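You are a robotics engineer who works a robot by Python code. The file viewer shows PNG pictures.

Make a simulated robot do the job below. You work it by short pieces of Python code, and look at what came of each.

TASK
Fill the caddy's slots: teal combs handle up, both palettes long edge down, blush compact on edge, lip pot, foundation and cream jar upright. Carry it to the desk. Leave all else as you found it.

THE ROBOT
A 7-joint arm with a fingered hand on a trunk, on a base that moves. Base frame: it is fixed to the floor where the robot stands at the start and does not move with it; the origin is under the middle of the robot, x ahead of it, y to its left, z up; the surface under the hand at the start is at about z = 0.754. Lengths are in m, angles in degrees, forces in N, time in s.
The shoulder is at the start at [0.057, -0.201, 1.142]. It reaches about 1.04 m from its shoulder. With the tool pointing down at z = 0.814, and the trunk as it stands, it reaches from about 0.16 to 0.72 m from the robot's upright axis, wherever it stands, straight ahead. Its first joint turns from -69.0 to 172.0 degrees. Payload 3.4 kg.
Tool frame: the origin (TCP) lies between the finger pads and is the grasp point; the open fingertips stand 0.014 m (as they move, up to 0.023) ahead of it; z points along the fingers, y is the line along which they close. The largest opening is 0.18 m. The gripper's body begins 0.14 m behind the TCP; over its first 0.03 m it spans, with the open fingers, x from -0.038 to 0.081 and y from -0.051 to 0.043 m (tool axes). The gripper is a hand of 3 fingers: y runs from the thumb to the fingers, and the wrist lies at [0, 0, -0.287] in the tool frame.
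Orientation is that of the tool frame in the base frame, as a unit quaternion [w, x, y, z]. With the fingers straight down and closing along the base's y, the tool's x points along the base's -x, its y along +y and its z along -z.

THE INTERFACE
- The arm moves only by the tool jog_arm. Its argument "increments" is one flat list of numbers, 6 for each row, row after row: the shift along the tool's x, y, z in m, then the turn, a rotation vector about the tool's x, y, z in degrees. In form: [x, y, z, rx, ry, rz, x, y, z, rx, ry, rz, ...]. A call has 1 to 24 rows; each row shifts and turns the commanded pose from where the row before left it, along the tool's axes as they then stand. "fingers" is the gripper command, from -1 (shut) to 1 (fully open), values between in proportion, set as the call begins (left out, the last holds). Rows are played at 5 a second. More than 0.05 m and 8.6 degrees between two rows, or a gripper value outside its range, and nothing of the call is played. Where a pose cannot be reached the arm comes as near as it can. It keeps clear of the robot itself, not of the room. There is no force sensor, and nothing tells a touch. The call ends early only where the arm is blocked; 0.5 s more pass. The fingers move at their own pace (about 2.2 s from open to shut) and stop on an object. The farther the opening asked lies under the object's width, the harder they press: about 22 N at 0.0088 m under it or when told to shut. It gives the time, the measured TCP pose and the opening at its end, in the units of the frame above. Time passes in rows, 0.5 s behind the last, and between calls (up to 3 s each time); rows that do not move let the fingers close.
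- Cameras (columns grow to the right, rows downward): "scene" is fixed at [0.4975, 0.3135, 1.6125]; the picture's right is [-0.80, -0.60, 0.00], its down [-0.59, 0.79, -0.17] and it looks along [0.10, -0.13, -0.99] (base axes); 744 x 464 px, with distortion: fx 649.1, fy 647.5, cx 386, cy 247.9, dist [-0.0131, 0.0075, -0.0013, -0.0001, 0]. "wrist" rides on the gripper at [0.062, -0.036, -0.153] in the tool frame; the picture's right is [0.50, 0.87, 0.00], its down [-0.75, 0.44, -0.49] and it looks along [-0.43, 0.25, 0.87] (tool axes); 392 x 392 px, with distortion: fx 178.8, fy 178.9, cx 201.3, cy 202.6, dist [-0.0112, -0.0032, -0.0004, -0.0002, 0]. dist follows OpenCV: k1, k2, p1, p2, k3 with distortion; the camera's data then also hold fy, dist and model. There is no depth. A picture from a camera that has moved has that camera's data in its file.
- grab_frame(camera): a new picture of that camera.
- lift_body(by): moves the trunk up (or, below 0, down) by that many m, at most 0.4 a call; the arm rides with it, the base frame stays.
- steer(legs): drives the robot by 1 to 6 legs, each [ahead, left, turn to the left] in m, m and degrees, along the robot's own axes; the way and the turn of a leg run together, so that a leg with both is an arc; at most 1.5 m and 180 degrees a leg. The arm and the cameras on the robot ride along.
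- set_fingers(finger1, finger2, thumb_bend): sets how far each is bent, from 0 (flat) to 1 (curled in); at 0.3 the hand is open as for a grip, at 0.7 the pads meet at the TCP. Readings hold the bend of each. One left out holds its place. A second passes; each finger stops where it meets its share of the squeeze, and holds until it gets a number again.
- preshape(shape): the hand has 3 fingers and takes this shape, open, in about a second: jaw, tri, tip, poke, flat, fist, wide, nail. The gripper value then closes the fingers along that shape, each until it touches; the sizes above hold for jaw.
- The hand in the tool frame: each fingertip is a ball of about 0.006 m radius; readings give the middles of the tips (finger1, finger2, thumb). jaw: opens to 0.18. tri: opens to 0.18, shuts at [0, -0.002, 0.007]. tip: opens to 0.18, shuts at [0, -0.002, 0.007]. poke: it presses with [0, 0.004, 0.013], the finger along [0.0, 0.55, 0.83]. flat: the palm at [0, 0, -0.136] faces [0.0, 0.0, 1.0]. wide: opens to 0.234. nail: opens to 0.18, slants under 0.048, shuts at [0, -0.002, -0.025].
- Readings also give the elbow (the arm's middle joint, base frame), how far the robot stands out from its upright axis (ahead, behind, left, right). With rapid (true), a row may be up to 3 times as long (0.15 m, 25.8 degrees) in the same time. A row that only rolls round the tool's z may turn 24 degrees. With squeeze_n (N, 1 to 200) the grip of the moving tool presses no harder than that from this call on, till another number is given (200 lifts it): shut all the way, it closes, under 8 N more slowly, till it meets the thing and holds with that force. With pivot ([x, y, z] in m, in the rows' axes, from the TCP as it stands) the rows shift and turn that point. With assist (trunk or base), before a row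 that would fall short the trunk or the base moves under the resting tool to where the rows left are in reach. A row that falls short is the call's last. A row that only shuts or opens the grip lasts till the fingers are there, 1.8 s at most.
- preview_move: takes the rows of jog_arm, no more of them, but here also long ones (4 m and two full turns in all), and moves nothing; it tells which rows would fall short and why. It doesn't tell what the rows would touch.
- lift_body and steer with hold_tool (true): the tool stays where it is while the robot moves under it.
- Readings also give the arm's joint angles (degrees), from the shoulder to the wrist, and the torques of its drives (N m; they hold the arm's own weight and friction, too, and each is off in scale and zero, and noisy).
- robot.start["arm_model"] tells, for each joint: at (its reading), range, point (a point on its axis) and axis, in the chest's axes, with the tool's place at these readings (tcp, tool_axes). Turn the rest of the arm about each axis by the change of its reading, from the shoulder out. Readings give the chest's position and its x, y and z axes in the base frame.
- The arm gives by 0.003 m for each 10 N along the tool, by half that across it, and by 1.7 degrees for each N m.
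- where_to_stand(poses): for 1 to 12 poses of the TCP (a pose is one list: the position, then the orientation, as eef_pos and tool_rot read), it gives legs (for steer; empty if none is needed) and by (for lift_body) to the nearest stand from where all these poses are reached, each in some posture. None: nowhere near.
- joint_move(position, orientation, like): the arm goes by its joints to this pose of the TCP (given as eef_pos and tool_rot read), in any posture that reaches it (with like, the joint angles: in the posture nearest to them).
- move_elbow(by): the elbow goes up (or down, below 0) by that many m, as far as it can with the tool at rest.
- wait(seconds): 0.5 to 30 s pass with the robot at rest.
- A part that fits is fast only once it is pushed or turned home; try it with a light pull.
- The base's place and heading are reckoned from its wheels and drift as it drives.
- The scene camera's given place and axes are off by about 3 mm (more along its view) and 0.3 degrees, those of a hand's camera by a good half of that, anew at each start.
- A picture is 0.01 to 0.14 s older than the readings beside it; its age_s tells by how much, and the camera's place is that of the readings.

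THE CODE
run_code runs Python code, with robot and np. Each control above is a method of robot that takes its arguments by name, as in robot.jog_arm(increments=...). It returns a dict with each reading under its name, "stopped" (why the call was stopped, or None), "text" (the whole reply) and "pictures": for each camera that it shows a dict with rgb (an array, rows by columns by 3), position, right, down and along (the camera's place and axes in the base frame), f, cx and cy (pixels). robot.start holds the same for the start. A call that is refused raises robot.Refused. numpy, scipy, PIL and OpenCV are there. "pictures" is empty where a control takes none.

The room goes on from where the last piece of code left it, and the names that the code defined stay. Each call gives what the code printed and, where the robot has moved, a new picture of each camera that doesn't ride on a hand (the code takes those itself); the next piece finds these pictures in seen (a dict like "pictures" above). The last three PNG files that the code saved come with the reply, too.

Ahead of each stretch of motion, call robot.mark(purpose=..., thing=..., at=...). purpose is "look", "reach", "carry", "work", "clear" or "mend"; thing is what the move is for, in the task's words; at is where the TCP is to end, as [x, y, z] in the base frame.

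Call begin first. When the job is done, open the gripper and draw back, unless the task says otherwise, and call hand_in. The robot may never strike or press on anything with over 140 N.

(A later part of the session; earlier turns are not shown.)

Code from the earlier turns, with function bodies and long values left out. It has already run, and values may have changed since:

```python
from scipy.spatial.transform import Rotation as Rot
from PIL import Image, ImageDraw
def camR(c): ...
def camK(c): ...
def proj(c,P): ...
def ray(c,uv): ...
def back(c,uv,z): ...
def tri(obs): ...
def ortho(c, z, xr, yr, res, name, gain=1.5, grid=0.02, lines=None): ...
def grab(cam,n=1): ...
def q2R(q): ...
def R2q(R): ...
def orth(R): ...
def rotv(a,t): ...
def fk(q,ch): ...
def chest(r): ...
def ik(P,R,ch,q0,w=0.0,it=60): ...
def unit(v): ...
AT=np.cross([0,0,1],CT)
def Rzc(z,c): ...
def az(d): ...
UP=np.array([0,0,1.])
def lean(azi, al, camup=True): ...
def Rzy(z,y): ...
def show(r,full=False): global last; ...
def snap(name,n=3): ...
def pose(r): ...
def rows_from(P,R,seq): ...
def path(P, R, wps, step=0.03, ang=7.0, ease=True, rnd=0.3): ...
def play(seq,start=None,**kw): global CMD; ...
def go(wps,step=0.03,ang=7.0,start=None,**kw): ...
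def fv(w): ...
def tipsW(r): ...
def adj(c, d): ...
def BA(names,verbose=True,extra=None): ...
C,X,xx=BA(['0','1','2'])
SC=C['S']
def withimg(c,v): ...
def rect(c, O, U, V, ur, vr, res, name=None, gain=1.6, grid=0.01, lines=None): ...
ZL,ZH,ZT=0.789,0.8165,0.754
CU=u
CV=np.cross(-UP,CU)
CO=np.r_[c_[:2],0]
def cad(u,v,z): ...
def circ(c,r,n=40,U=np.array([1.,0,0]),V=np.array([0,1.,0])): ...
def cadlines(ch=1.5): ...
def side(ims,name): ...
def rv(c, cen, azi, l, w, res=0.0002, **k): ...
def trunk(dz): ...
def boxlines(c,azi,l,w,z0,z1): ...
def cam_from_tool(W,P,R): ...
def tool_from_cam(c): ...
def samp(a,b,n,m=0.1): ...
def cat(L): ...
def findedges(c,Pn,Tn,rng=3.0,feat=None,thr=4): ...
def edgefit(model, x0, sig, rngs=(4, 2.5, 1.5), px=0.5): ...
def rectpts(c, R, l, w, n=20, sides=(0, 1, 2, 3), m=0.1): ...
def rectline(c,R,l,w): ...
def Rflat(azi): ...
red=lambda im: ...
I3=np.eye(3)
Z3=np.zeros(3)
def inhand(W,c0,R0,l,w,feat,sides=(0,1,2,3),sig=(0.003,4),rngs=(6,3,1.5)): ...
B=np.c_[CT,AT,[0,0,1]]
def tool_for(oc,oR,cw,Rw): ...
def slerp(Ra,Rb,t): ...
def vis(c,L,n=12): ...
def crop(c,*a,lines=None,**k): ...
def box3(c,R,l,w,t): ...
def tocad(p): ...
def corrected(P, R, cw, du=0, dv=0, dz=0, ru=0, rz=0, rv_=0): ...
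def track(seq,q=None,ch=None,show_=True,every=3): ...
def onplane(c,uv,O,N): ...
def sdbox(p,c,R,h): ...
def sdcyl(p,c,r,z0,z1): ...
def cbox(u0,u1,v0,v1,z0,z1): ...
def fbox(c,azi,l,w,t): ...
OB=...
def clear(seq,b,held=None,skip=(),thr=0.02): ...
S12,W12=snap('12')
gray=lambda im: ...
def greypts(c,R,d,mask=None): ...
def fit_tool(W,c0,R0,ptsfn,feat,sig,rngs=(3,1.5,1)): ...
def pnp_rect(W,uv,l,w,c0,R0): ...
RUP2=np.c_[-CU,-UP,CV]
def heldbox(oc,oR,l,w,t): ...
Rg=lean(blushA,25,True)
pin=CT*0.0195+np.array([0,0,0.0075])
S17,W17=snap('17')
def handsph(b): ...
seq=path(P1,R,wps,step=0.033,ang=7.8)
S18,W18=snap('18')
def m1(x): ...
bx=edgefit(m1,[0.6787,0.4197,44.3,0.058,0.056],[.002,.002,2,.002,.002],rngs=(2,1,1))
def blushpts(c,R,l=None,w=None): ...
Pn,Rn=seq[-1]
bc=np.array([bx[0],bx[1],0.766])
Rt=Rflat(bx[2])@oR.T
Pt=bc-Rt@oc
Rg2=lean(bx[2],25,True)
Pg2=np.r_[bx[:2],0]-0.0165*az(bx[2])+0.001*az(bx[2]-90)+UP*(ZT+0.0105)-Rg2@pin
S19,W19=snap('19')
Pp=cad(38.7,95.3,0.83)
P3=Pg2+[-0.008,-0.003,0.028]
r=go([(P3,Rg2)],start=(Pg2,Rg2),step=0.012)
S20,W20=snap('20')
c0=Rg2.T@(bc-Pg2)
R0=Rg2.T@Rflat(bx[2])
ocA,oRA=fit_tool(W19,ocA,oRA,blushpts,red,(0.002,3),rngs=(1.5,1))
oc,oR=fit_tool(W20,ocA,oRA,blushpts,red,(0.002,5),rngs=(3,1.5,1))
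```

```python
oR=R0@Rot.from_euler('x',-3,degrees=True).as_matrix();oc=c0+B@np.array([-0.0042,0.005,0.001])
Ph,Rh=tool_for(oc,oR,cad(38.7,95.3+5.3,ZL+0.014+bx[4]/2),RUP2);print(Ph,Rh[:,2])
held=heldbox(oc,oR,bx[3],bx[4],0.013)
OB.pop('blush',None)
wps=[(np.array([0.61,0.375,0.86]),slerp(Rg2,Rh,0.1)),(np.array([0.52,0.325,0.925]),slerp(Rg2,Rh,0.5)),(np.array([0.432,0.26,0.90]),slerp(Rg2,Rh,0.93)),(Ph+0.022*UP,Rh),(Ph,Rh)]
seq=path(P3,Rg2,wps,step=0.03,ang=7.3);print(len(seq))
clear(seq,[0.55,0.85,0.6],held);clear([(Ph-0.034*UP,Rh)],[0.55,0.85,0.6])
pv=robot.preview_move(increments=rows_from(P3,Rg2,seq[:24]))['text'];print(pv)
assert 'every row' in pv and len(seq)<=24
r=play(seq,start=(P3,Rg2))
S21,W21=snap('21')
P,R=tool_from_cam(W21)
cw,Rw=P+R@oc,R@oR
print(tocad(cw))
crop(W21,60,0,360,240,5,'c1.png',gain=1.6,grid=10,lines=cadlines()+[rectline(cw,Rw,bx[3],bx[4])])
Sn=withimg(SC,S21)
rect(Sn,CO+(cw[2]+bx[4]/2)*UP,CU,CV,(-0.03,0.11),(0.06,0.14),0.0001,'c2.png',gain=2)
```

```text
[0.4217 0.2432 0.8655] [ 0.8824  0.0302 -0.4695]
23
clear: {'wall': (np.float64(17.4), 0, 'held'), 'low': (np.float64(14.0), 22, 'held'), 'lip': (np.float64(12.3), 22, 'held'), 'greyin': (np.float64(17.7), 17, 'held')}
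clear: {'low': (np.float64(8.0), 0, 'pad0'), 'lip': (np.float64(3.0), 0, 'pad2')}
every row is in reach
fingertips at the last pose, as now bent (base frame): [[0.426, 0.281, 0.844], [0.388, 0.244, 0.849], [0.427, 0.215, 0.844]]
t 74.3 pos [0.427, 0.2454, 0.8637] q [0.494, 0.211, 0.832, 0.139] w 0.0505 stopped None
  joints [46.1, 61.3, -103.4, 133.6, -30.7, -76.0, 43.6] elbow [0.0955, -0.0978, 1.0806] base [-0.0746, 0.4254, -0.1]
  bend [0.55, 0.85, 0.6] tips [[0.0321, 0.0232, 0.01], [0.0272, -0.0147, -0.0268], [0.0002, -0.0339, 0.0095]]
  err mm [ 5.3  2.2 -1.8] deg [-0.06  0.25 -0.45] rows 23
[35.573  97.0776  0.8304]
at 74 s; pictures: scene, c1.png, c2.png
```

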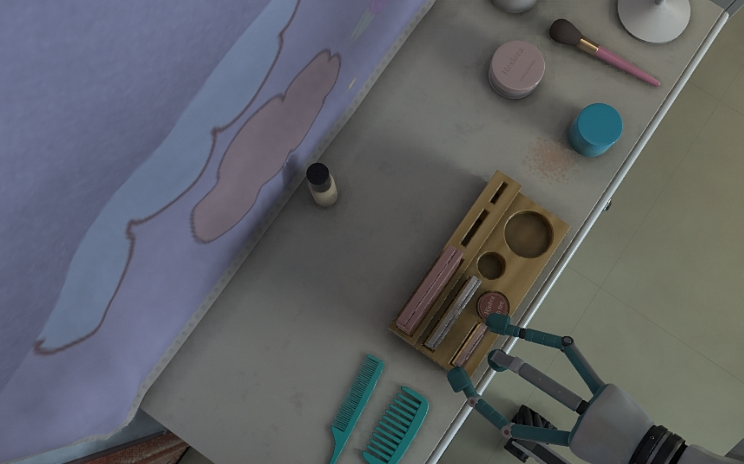

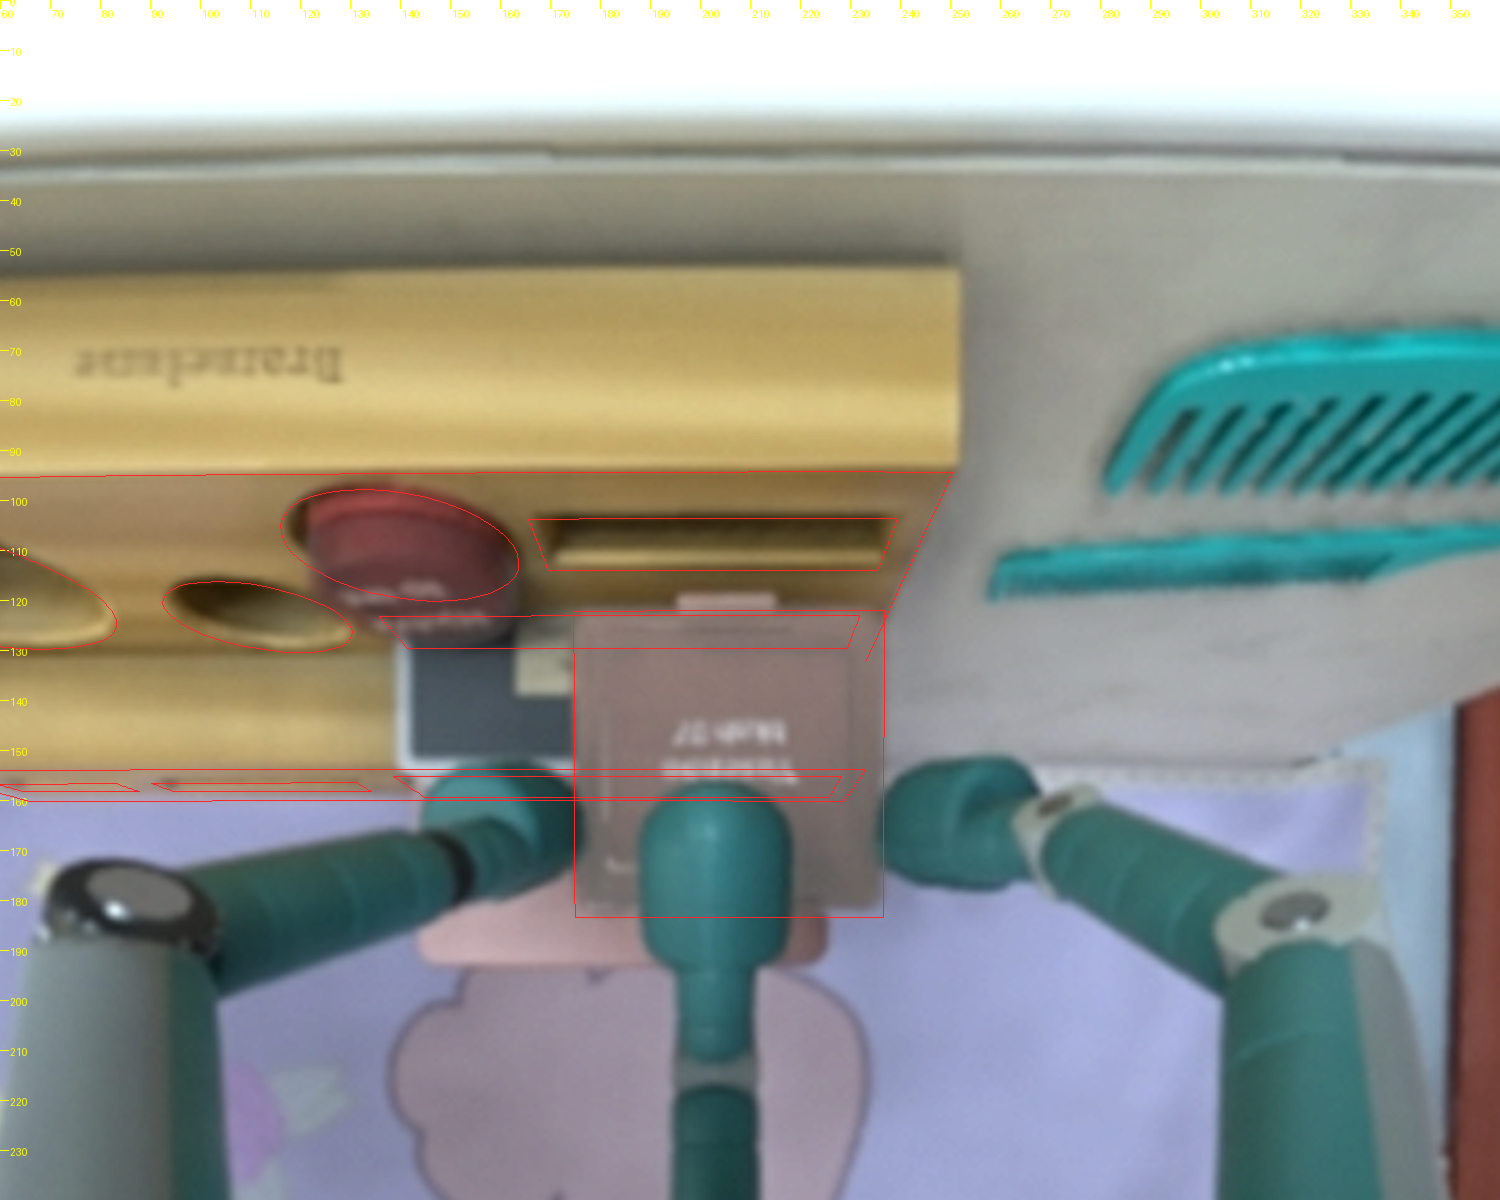

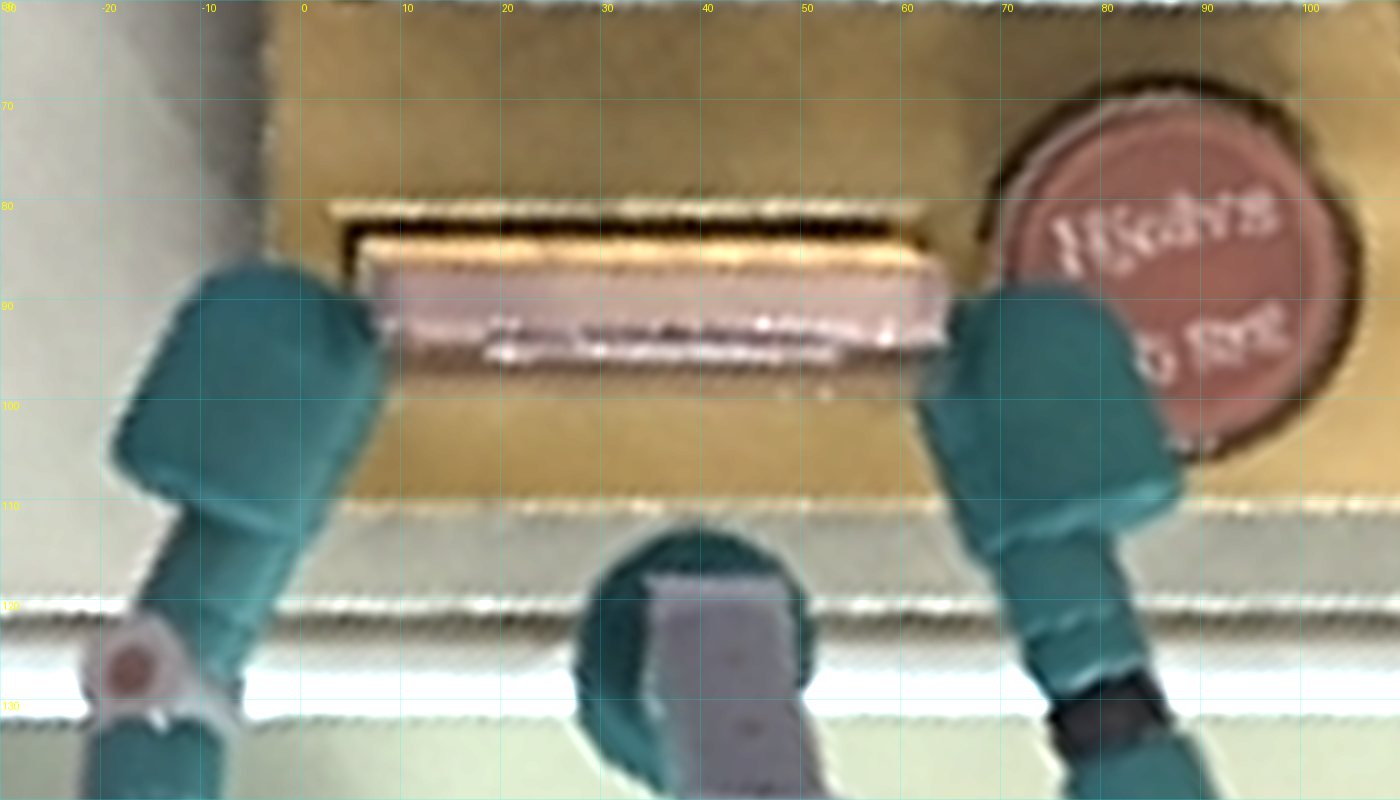

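```python
P1,R1=corrected(P,R,cw,du=2.6,dv=1.2,dz=-4,ru=2.0,rz=0.4,rv_=0)
seq=path(P,R,[(P1,R1)],step=0.01,ang=2.5)+[(P1-UP*d,R1) for d in (0.004,0.009,0.015,0.021,0.025)]
r=play(seq,start=(P,R))
S22,W22=snap('22')
crop(W22,60,60,360,240,5,'c1.png',gain=1.6,grid=10)
crop(withimg(SC,S22),420,280,560,420,7,'c0.png',gain=2,lines=cadlines())
```

```text
t 76.1 pos [0.4243, 0.2429, 0.8342] q [0.509, 0.205, 0.823, 0.146] w 0.0505 stopped None
  joints [44.2, 60.4, -105.5, 128.1, -37.2, -73.8, 48.7] elbow [0.09, -0.0956, 1.075] base [-0.0745, 0.4254, -0.1]
  bend [0.55, 0.85, 0.6] tips [[0.0321, 0.0232, 0.01], [0.0272, -0.0147, -0.0268], [0.0002, -0.0339, 0.0095]]
  err mm [ 1.4 -1.  -1.2] deg [ 0.21 -0.04 -0.19] rows 6
at 76 s; pictures: scene, c1.png, c0.png
```

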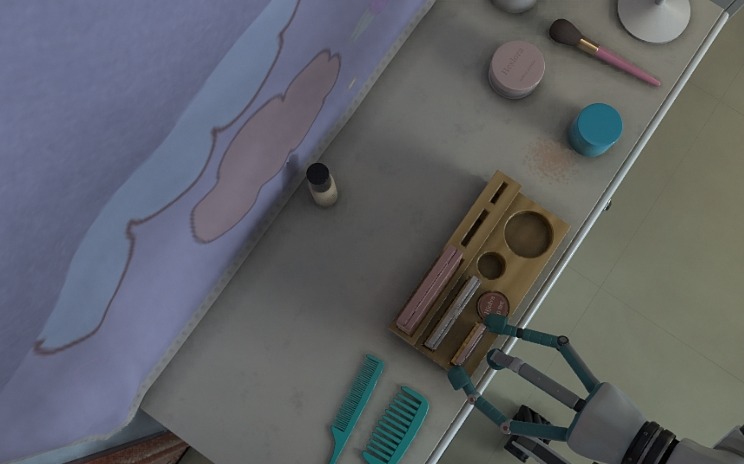

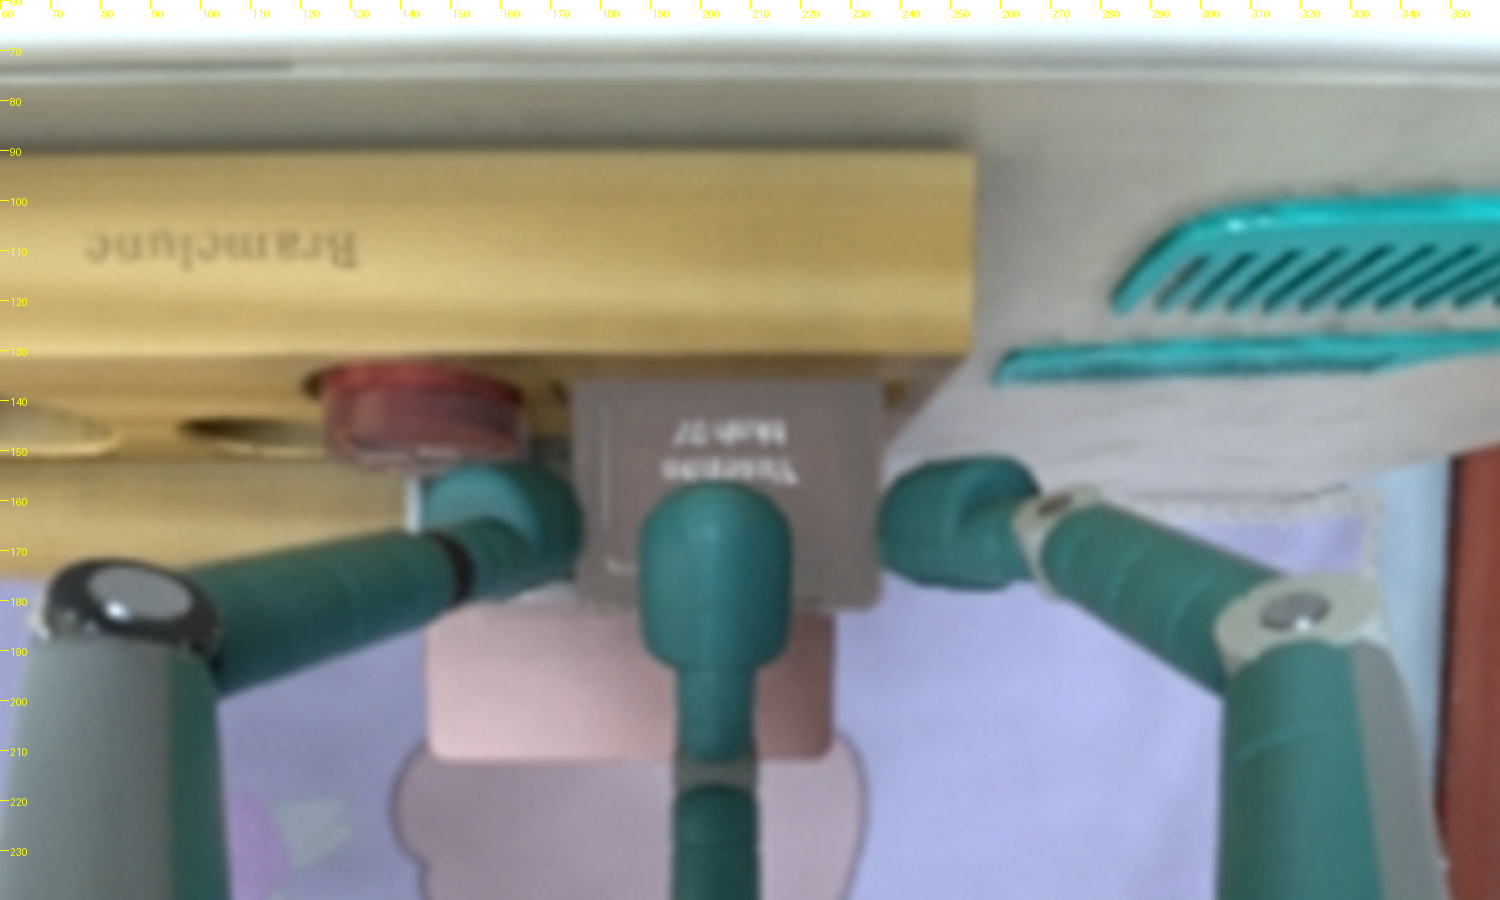

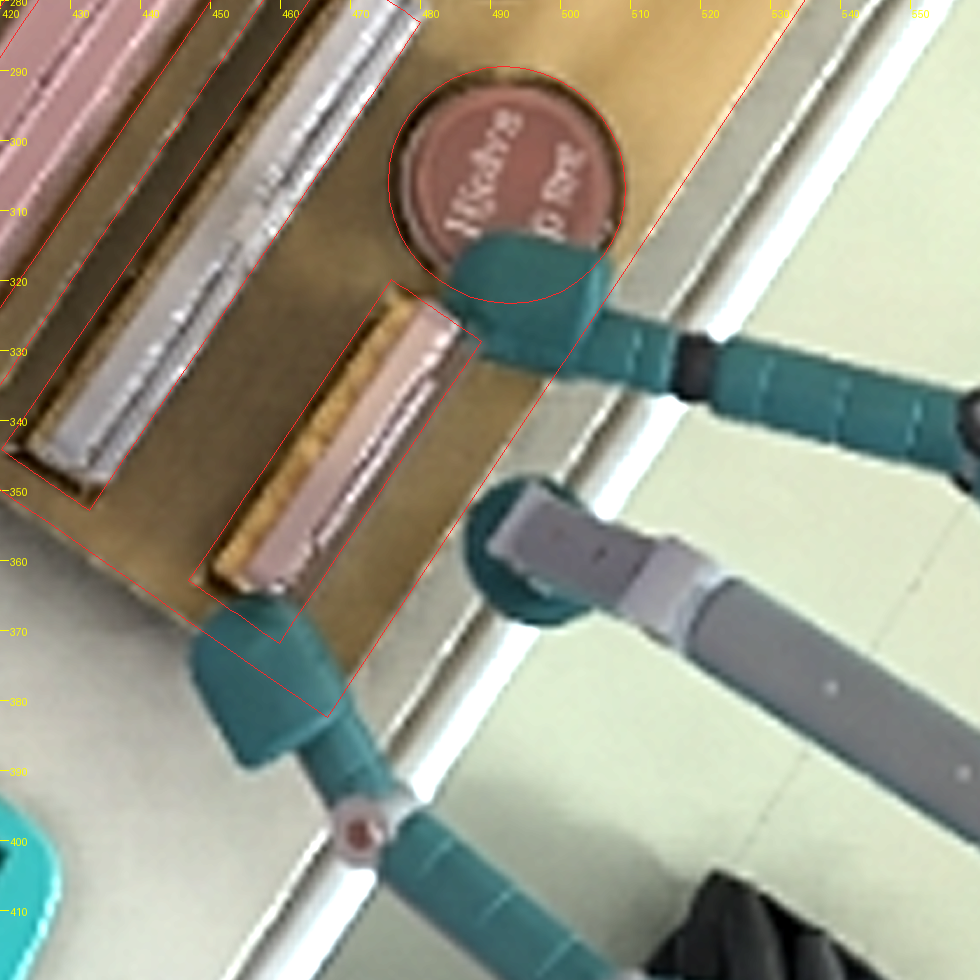

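```python
P,R=seq[-1]
robot.mark(purpose='clear',thing='blush compact',at=[0.41,0.28,0.93])
r=robot.set_fingers(finger1=0.51,thumb_bend=0.56);show(r)
OB['blushin']=cbox(8,69,88,103,ZL,0.823)
P1=np.array([0.405,0.27,0.925])
seq=path(P,R,[(P+UP*0.035+CV*0.004,R),(P1,R)],step=0.028)
clear(seq[-1:],[0.3,0.3,0.3])
r=play(seq,start=(P,R))
S23,W23=snap('23')
crop(W23,0,0,392,240,4,'c1.png',gain=1.6,grid=10)
crop(withimg(SC,S23),380,220,600,440,5,'c0.png',gain=2)
```

```text
t 77.2 pos [0.4245, 0.2427, 0.8341] q [0.509, 0.205, 0.823, 0.146] w 0.0622 stopped None
  joints [44.2, 60.4, -105.5, 128.1, -37.2, -73.7, 48.7] elbow [0.09, -0.0956, 1.075] base [-0.0745, 0.4254, -0.1]
  bend [0.51, 0.85, 0.56] tips [[0.0424, 0.0245, 0.0078], [0.0272, -0.0147, -0.0268], [-0.0007, -0.0396, 0.0083]]
clear: {}
t 78.7 pos [0.4059, 0.2681, 0.9246] q [0.509, 0.205, 0.823, 0.146] w 0.0614 stopped None
  joints [47.7, 59.6, -103.5, 142.5, -30.3, -84.9, 38.5] elbow [0.105, -0.0911, 1.0849] base [-0.0745, 0.4254, -0.1]
  bend [0.51, 0.85, 0.56] tips [[0.042, 0.0254, 0.0083], [0.0272, -0.0147, -0.0268], [-0.0007, -0.0396, 0.0083]]
  err mm [ 0.9 -1.9 -0.4] deg [ 0.21 -0.04 -0.19] rows 5
at 79 s; pictures: scene, c1.png, c0.png
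```

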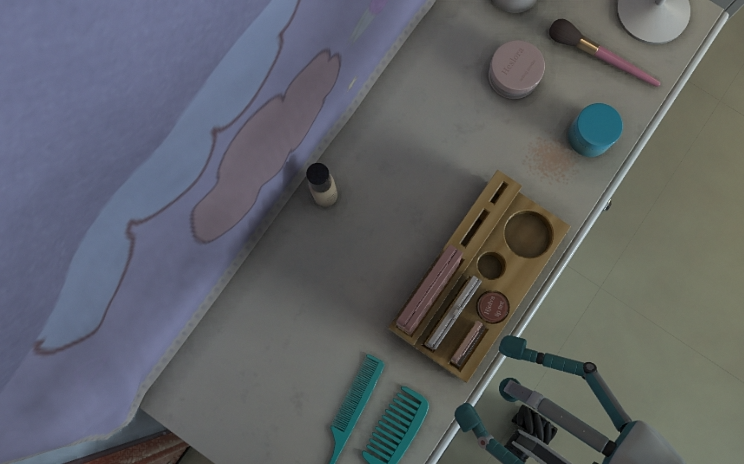

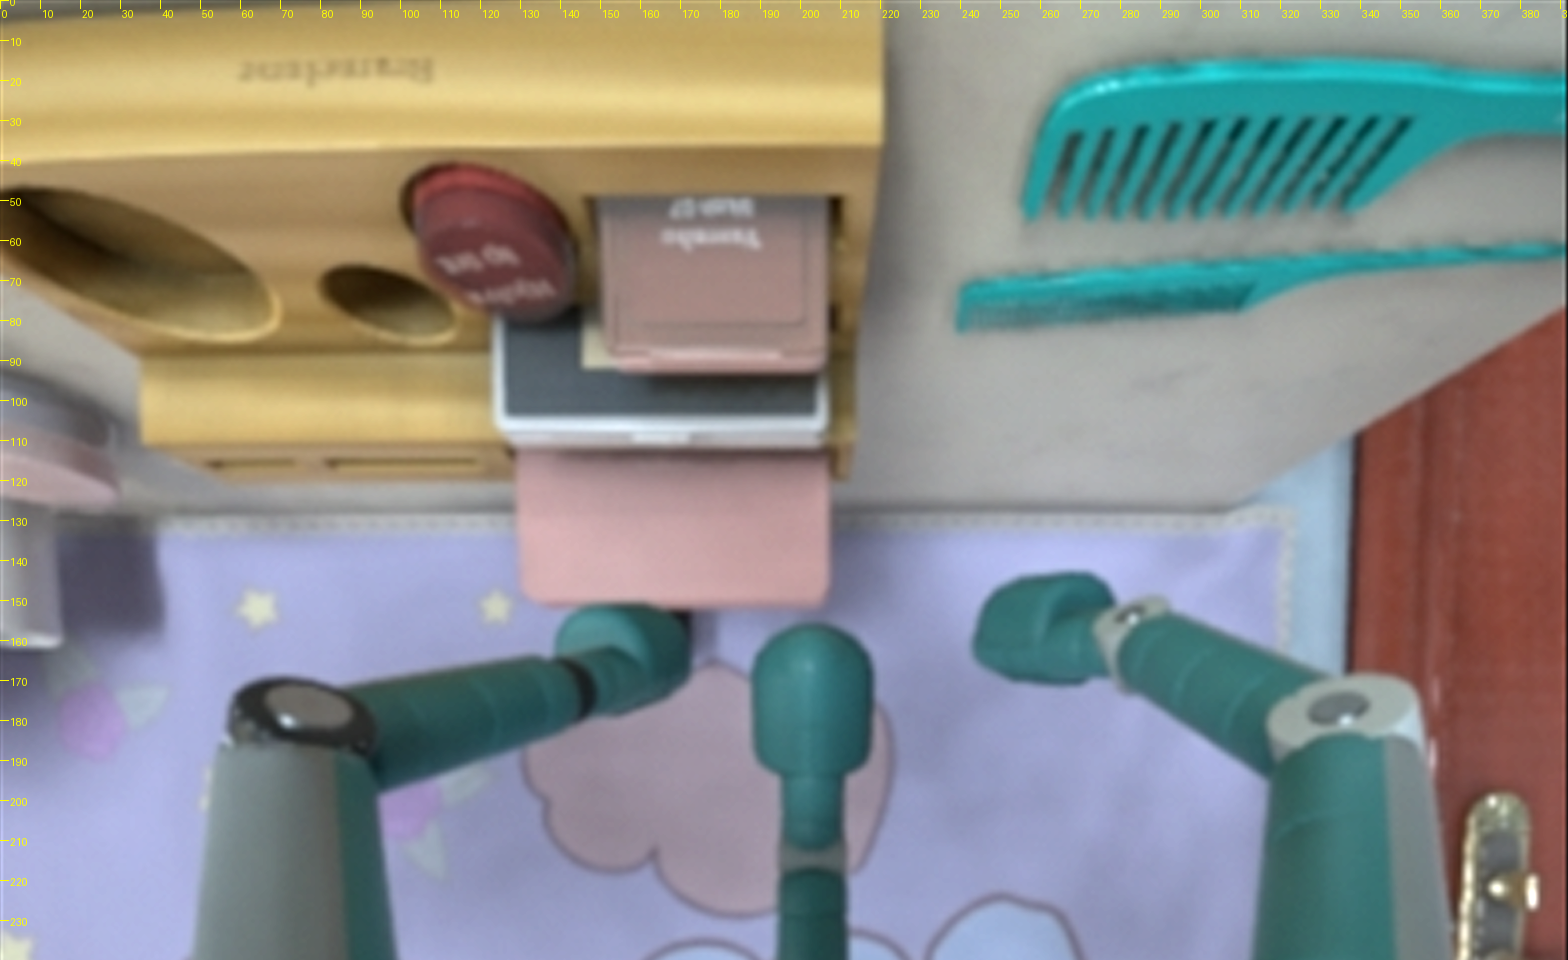

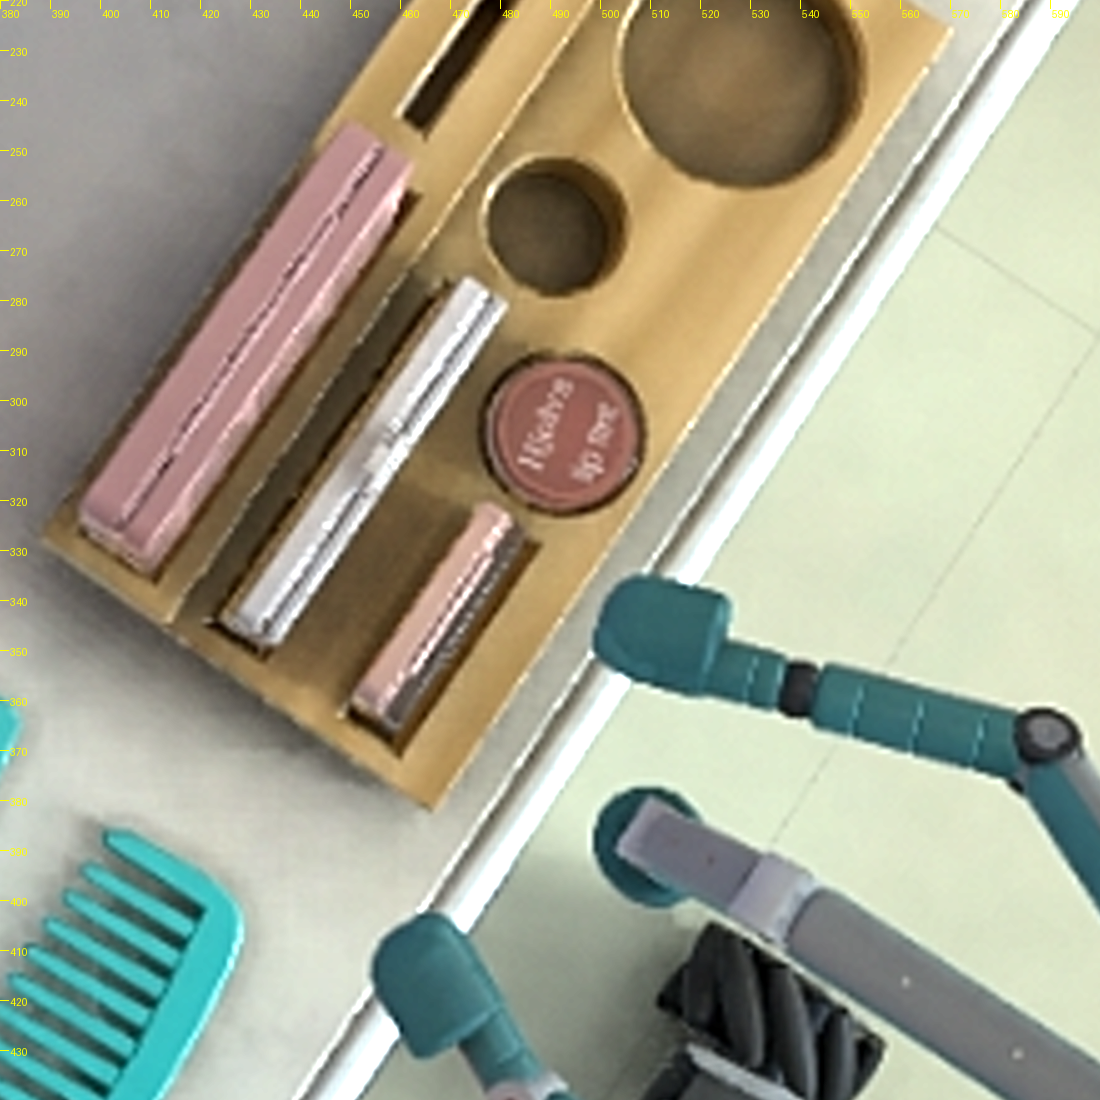

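```python
# comb frames: origin at the head's end on the spine line, e1 toward the handle, e2 toward the teeth
def cframe(azi): e1=az(azi);e2=az(azi-90);return e1,e2
e1,e2=cframe(98.3)
O=np.array([0.4965,0.3265,0.7572])
a=rect(SC,O,e1,e2,(-0.01,0.225),(-0.015,0.04),0.00014)
b=rect(C['2'],O,e1,e2,(-0.01,0.225),(-0.015,0.04),0.00014)
def stack(ims,name):
    I=Image.new('RGB',(max(i.width for i in ims),sum(i.height for i in ims)));y=0
    for i in ims:I.paste(i,(0,y));y+=i.height
    I.save(name)
stack([a,b],'c0.png')
e1,e2=cframe(96.5)
O=np.array([0.419,0.331,0.7590])
a=rect(SC,O,e1,e2,(-0.01,0.225),(-0.015,0.055),0.00014)
b=rect(C['2'],O,e1,e2,(-0.01,0.225),(-0.015,0.055),0.00014)
stack([a,b],'c1.png')
```

```text
at 79 s; pictures: c0.png, c1.png
```

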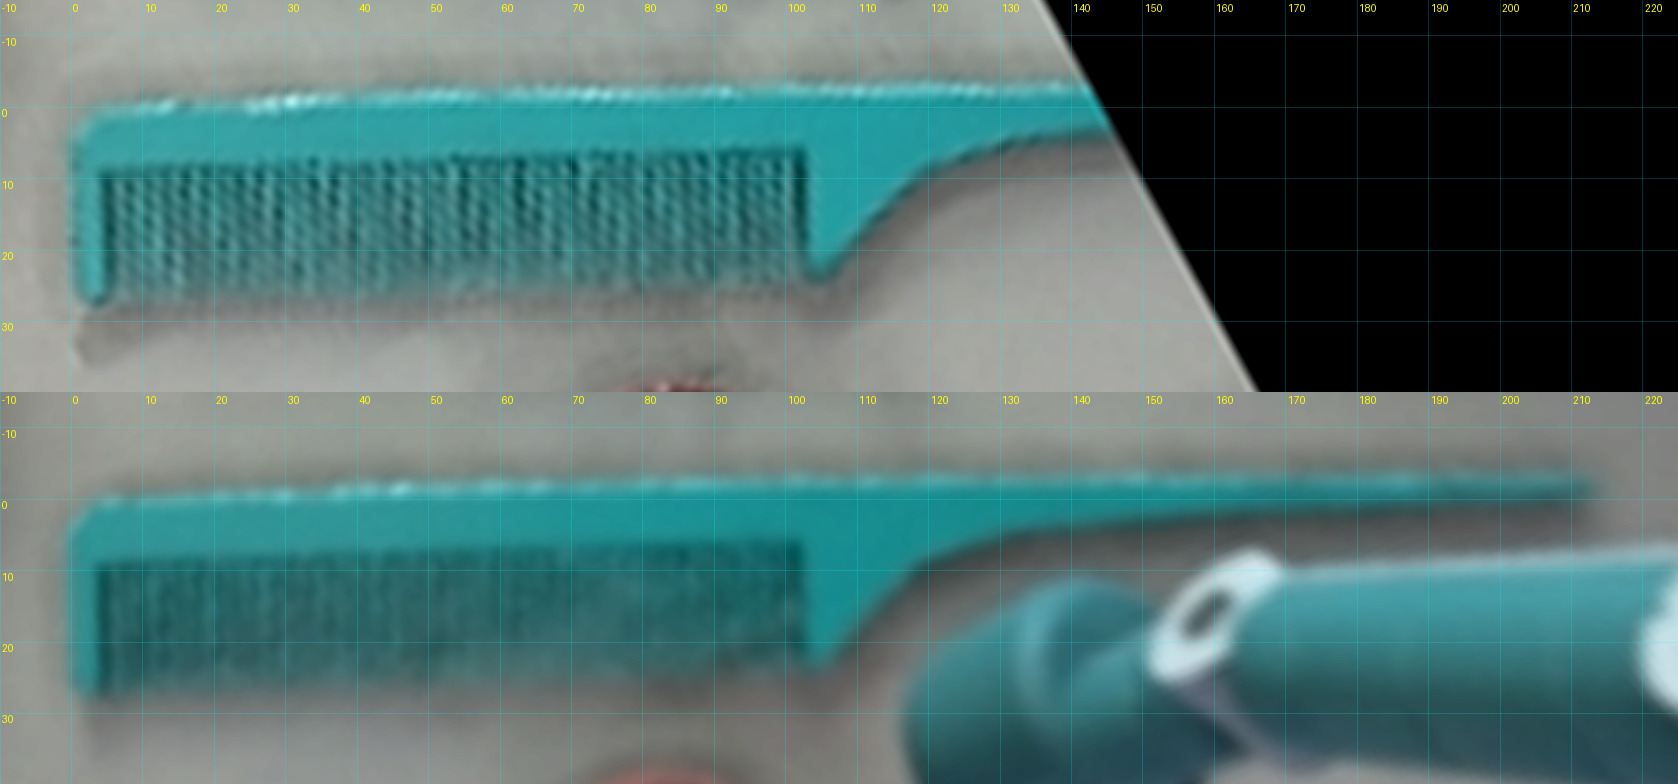

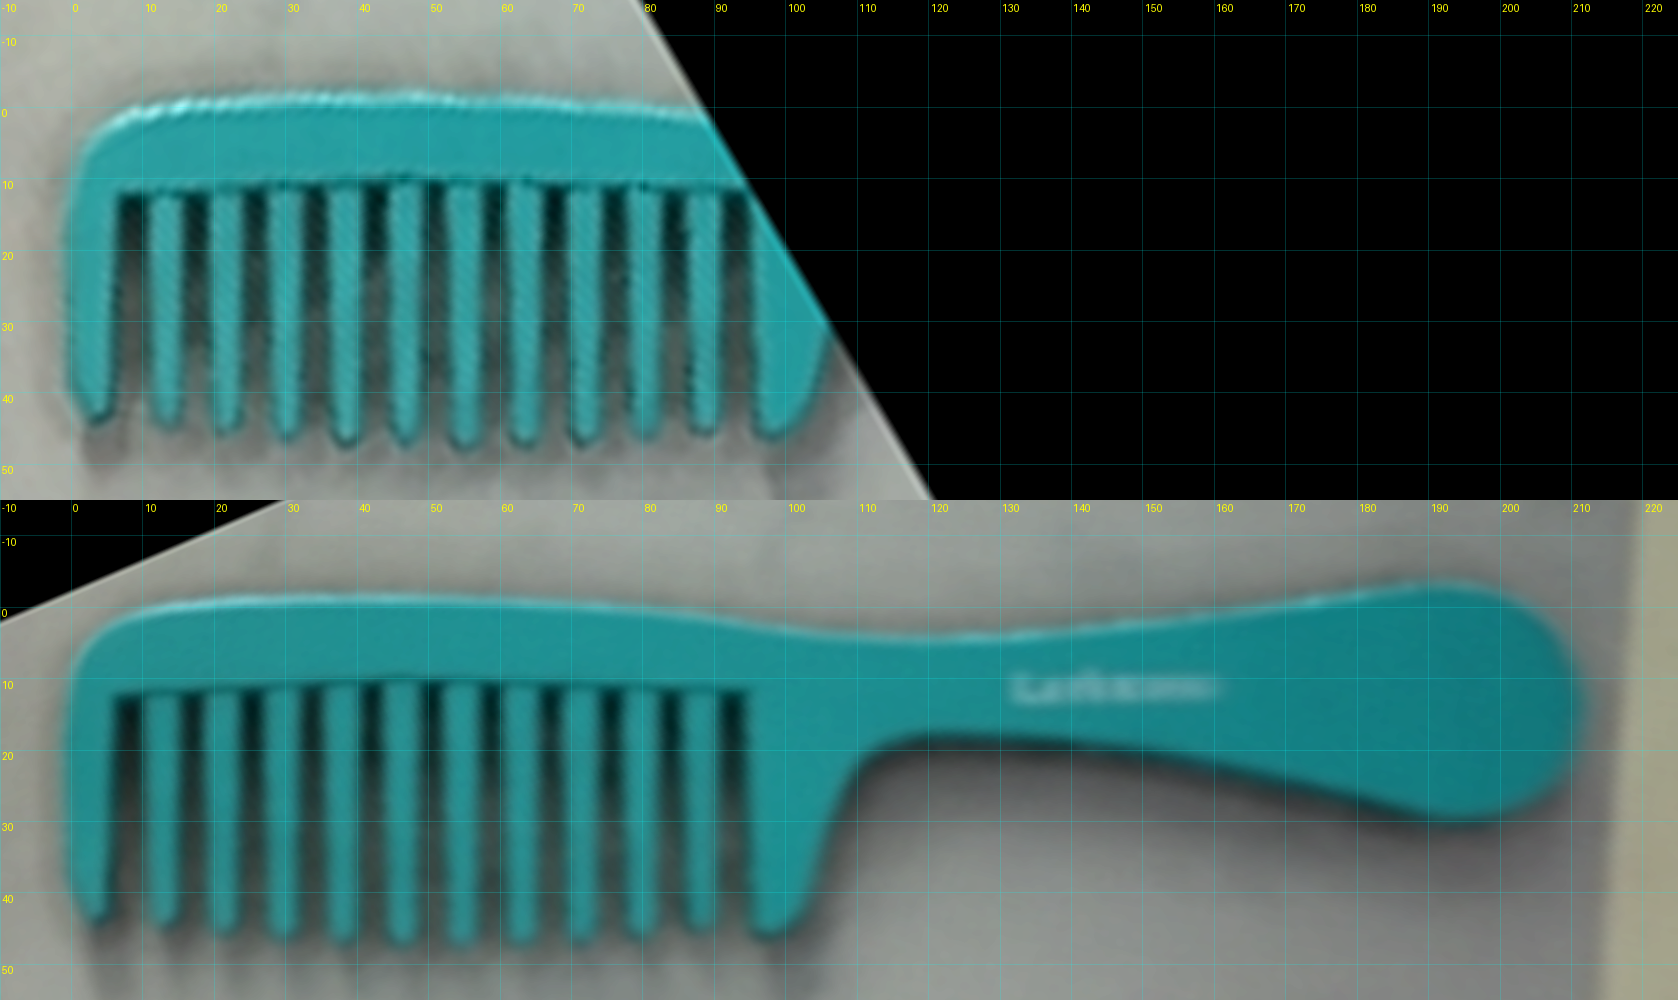

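```python
robot.mark(purpose='reach',thing='wide teal comb',at=[0.415,0.46,0.745])
P,R=seq[-1]
r=robot.preshape(shape='nail');show(r)
r=go([(P+[0.02,0.02,-0.01],R)],start=(P,R),step=0.008,fingers=fv(0.026))
P=P+[0.02,0.02,-0.01]
S24,W24=snap('24')
Pc,Rc=tool_from_cam(W24)
crop(cam_from_tool(W24,Z3,I3),80,110,330,330,5,'c1.png',gain=1.8,grid=10,pts=np.array(last['fingertips']))
crop(withimg(SC,S24),440,330,600,464,8,'c0.png',gain=2,pts=np.array(last['fingertips'])@Rc.T+Pc)
```

```text
t 79.6 pos [0.4059, 0.2683, 0.9249] q [0.509, 0.205, 0.823, 0.146] w 0.1786 stopped None
  joints [47.7, 59.6, -103.5, 142.5, -30.3, -84.9, 38.5] elbow [0.105, -0.0911, 1.0849] base [-0.0745, 0.4254, -0.1]
  bend [0.3, 0.31, 0.31] tips [[0.0832, 0.0488, 0.0075], [-0.0821, 0.0469, 0.0079], [0.0003, -0.0949, 0.0063]]
t 81.3 pos [0.4255, 0.2885, 0.9136] q [0.51, 0.204, 0.823, 0.145] w 0.0662 stopped None
  joints [48.3, 54.8, -101.9, 138.8, -27.8, -85.5, 37.9] elbow [0.1282, -0.075, 1.0672] base [-0.0745, 0.4254, -0.1]
  bend [0.55, 0.55, 0.48] tips [[0.0359, 0.02, 0.0035], [-0.0349, 0.0201, 0.0031], [0.0002, -0.0373, -0.0044]]
  err mm [ 0.5 -1.5 -1.4] deg [ 0.03 -0.13 -0.17] rows 5
at 82 s; pictures: scene, c1.png, c0.png
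```

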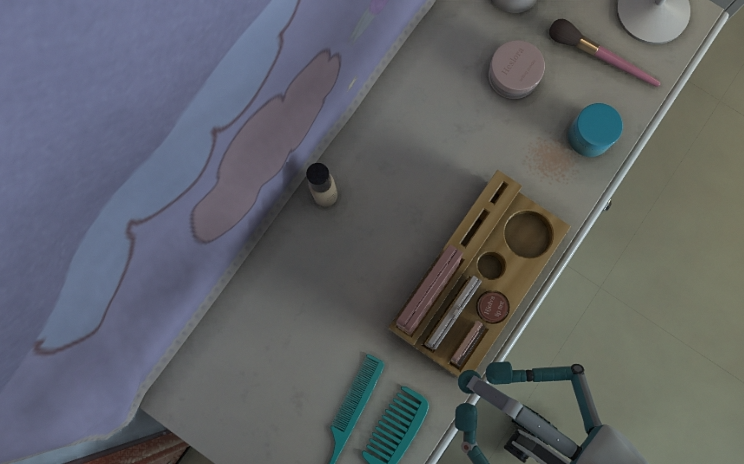

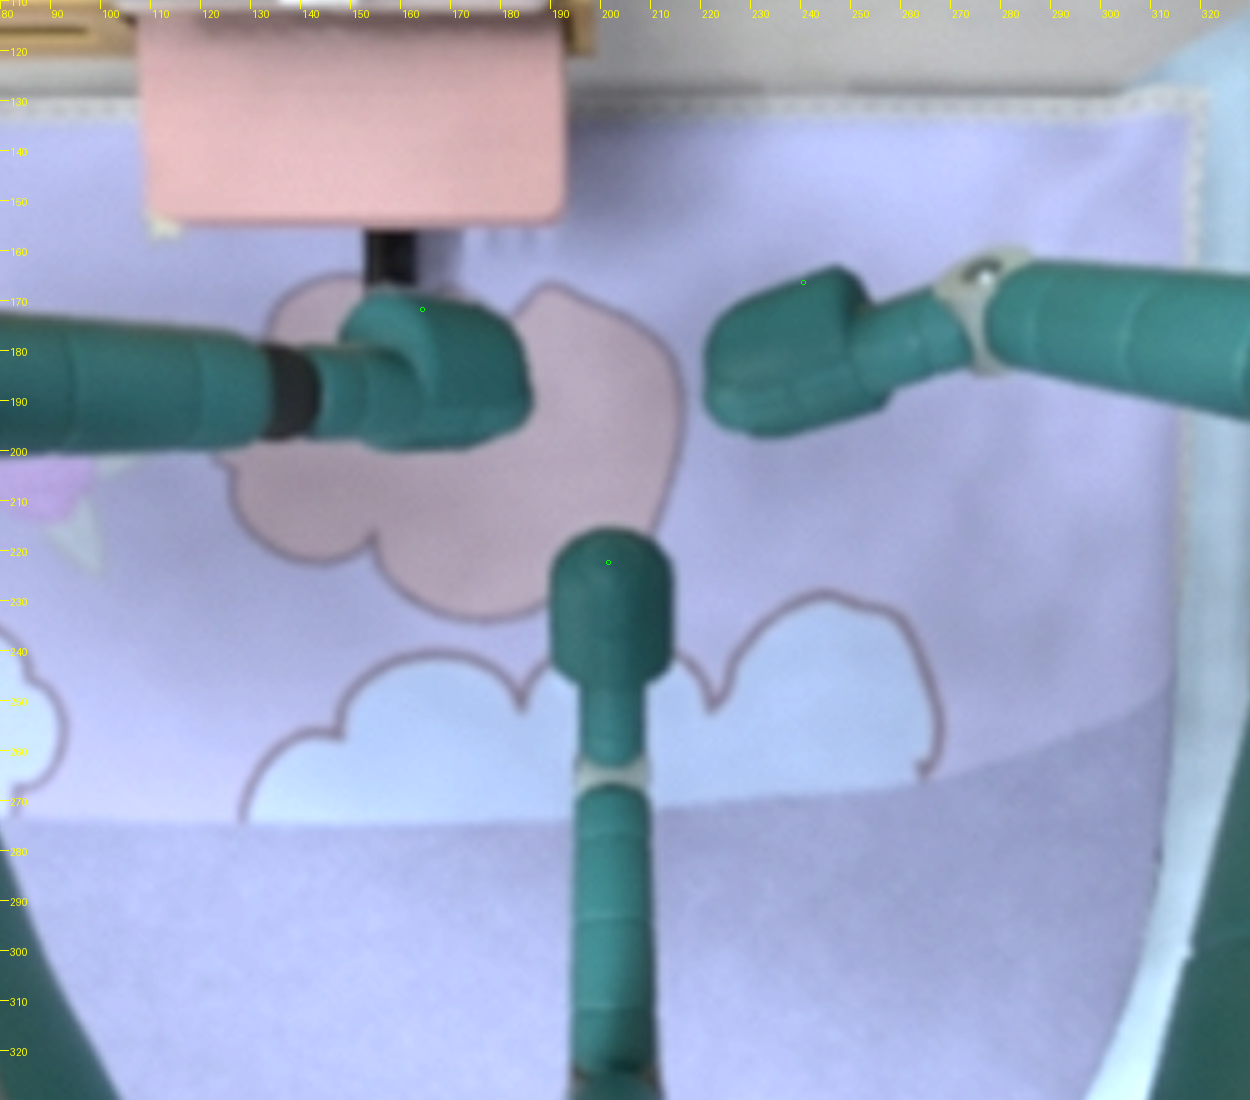

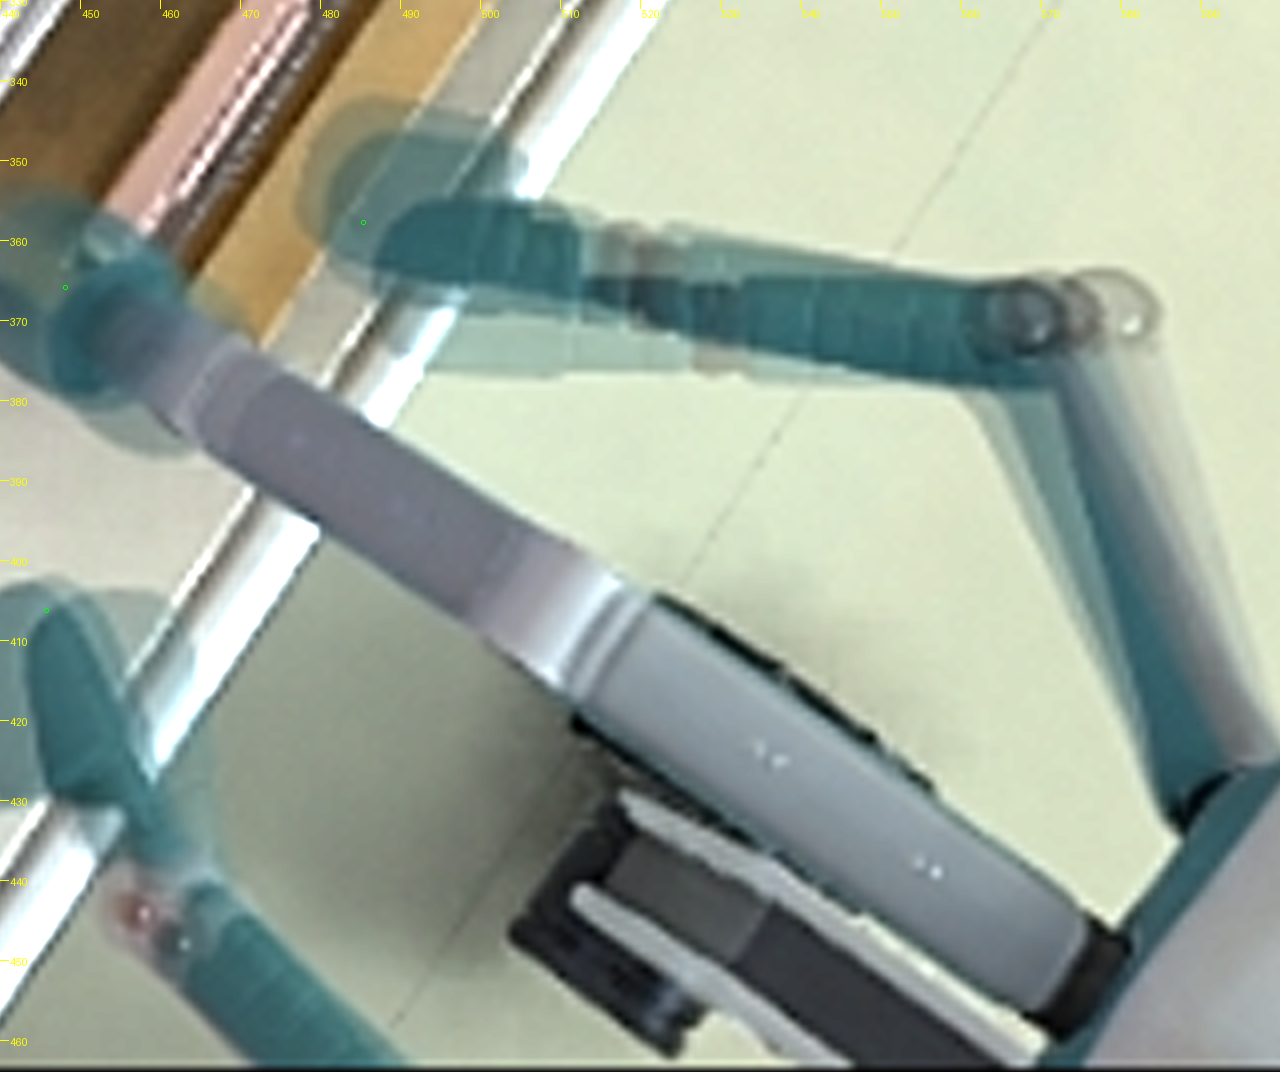

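```python
r=robot.wait(seconds=0.5);show(r)
S24,W24=snap('24')
Pc,Rc=tool_from_cam(W24)
crop(cam_from_tool(W24,Z3,I3),120,140,290,270,8,'c1.png',gain=2,grid=10,pts=np.array(last['fingertips']))
crop(withimg(SC,S24),440,345,600,464,9,'c0.png',gain=2,pts=np.array(last['fingertips'])@Rc.T+Pc)
```

```text
t 82.3 pos [0.4254, 0.2884, 0.9136] q [0.509, 0.205, 0.823, 0.146] w 0.0278 stopped None
  joints [48.3, 54.8, -101.9, 138.8, -27.8, -85.5, 37.9] elbow [0.1253, -0.0741, 1.0635] base [-0.0745, 0.4254, -0.1]
  bend [0.7, 0.7, 0.48] tips [[0.0171, 0.0088, -0.0245], [-0.0169, 0.0098, -0.025], [0.0003, -0.0192, -0.0247]]
at 82 s; pictures: scene, c1.png, c0.png
```

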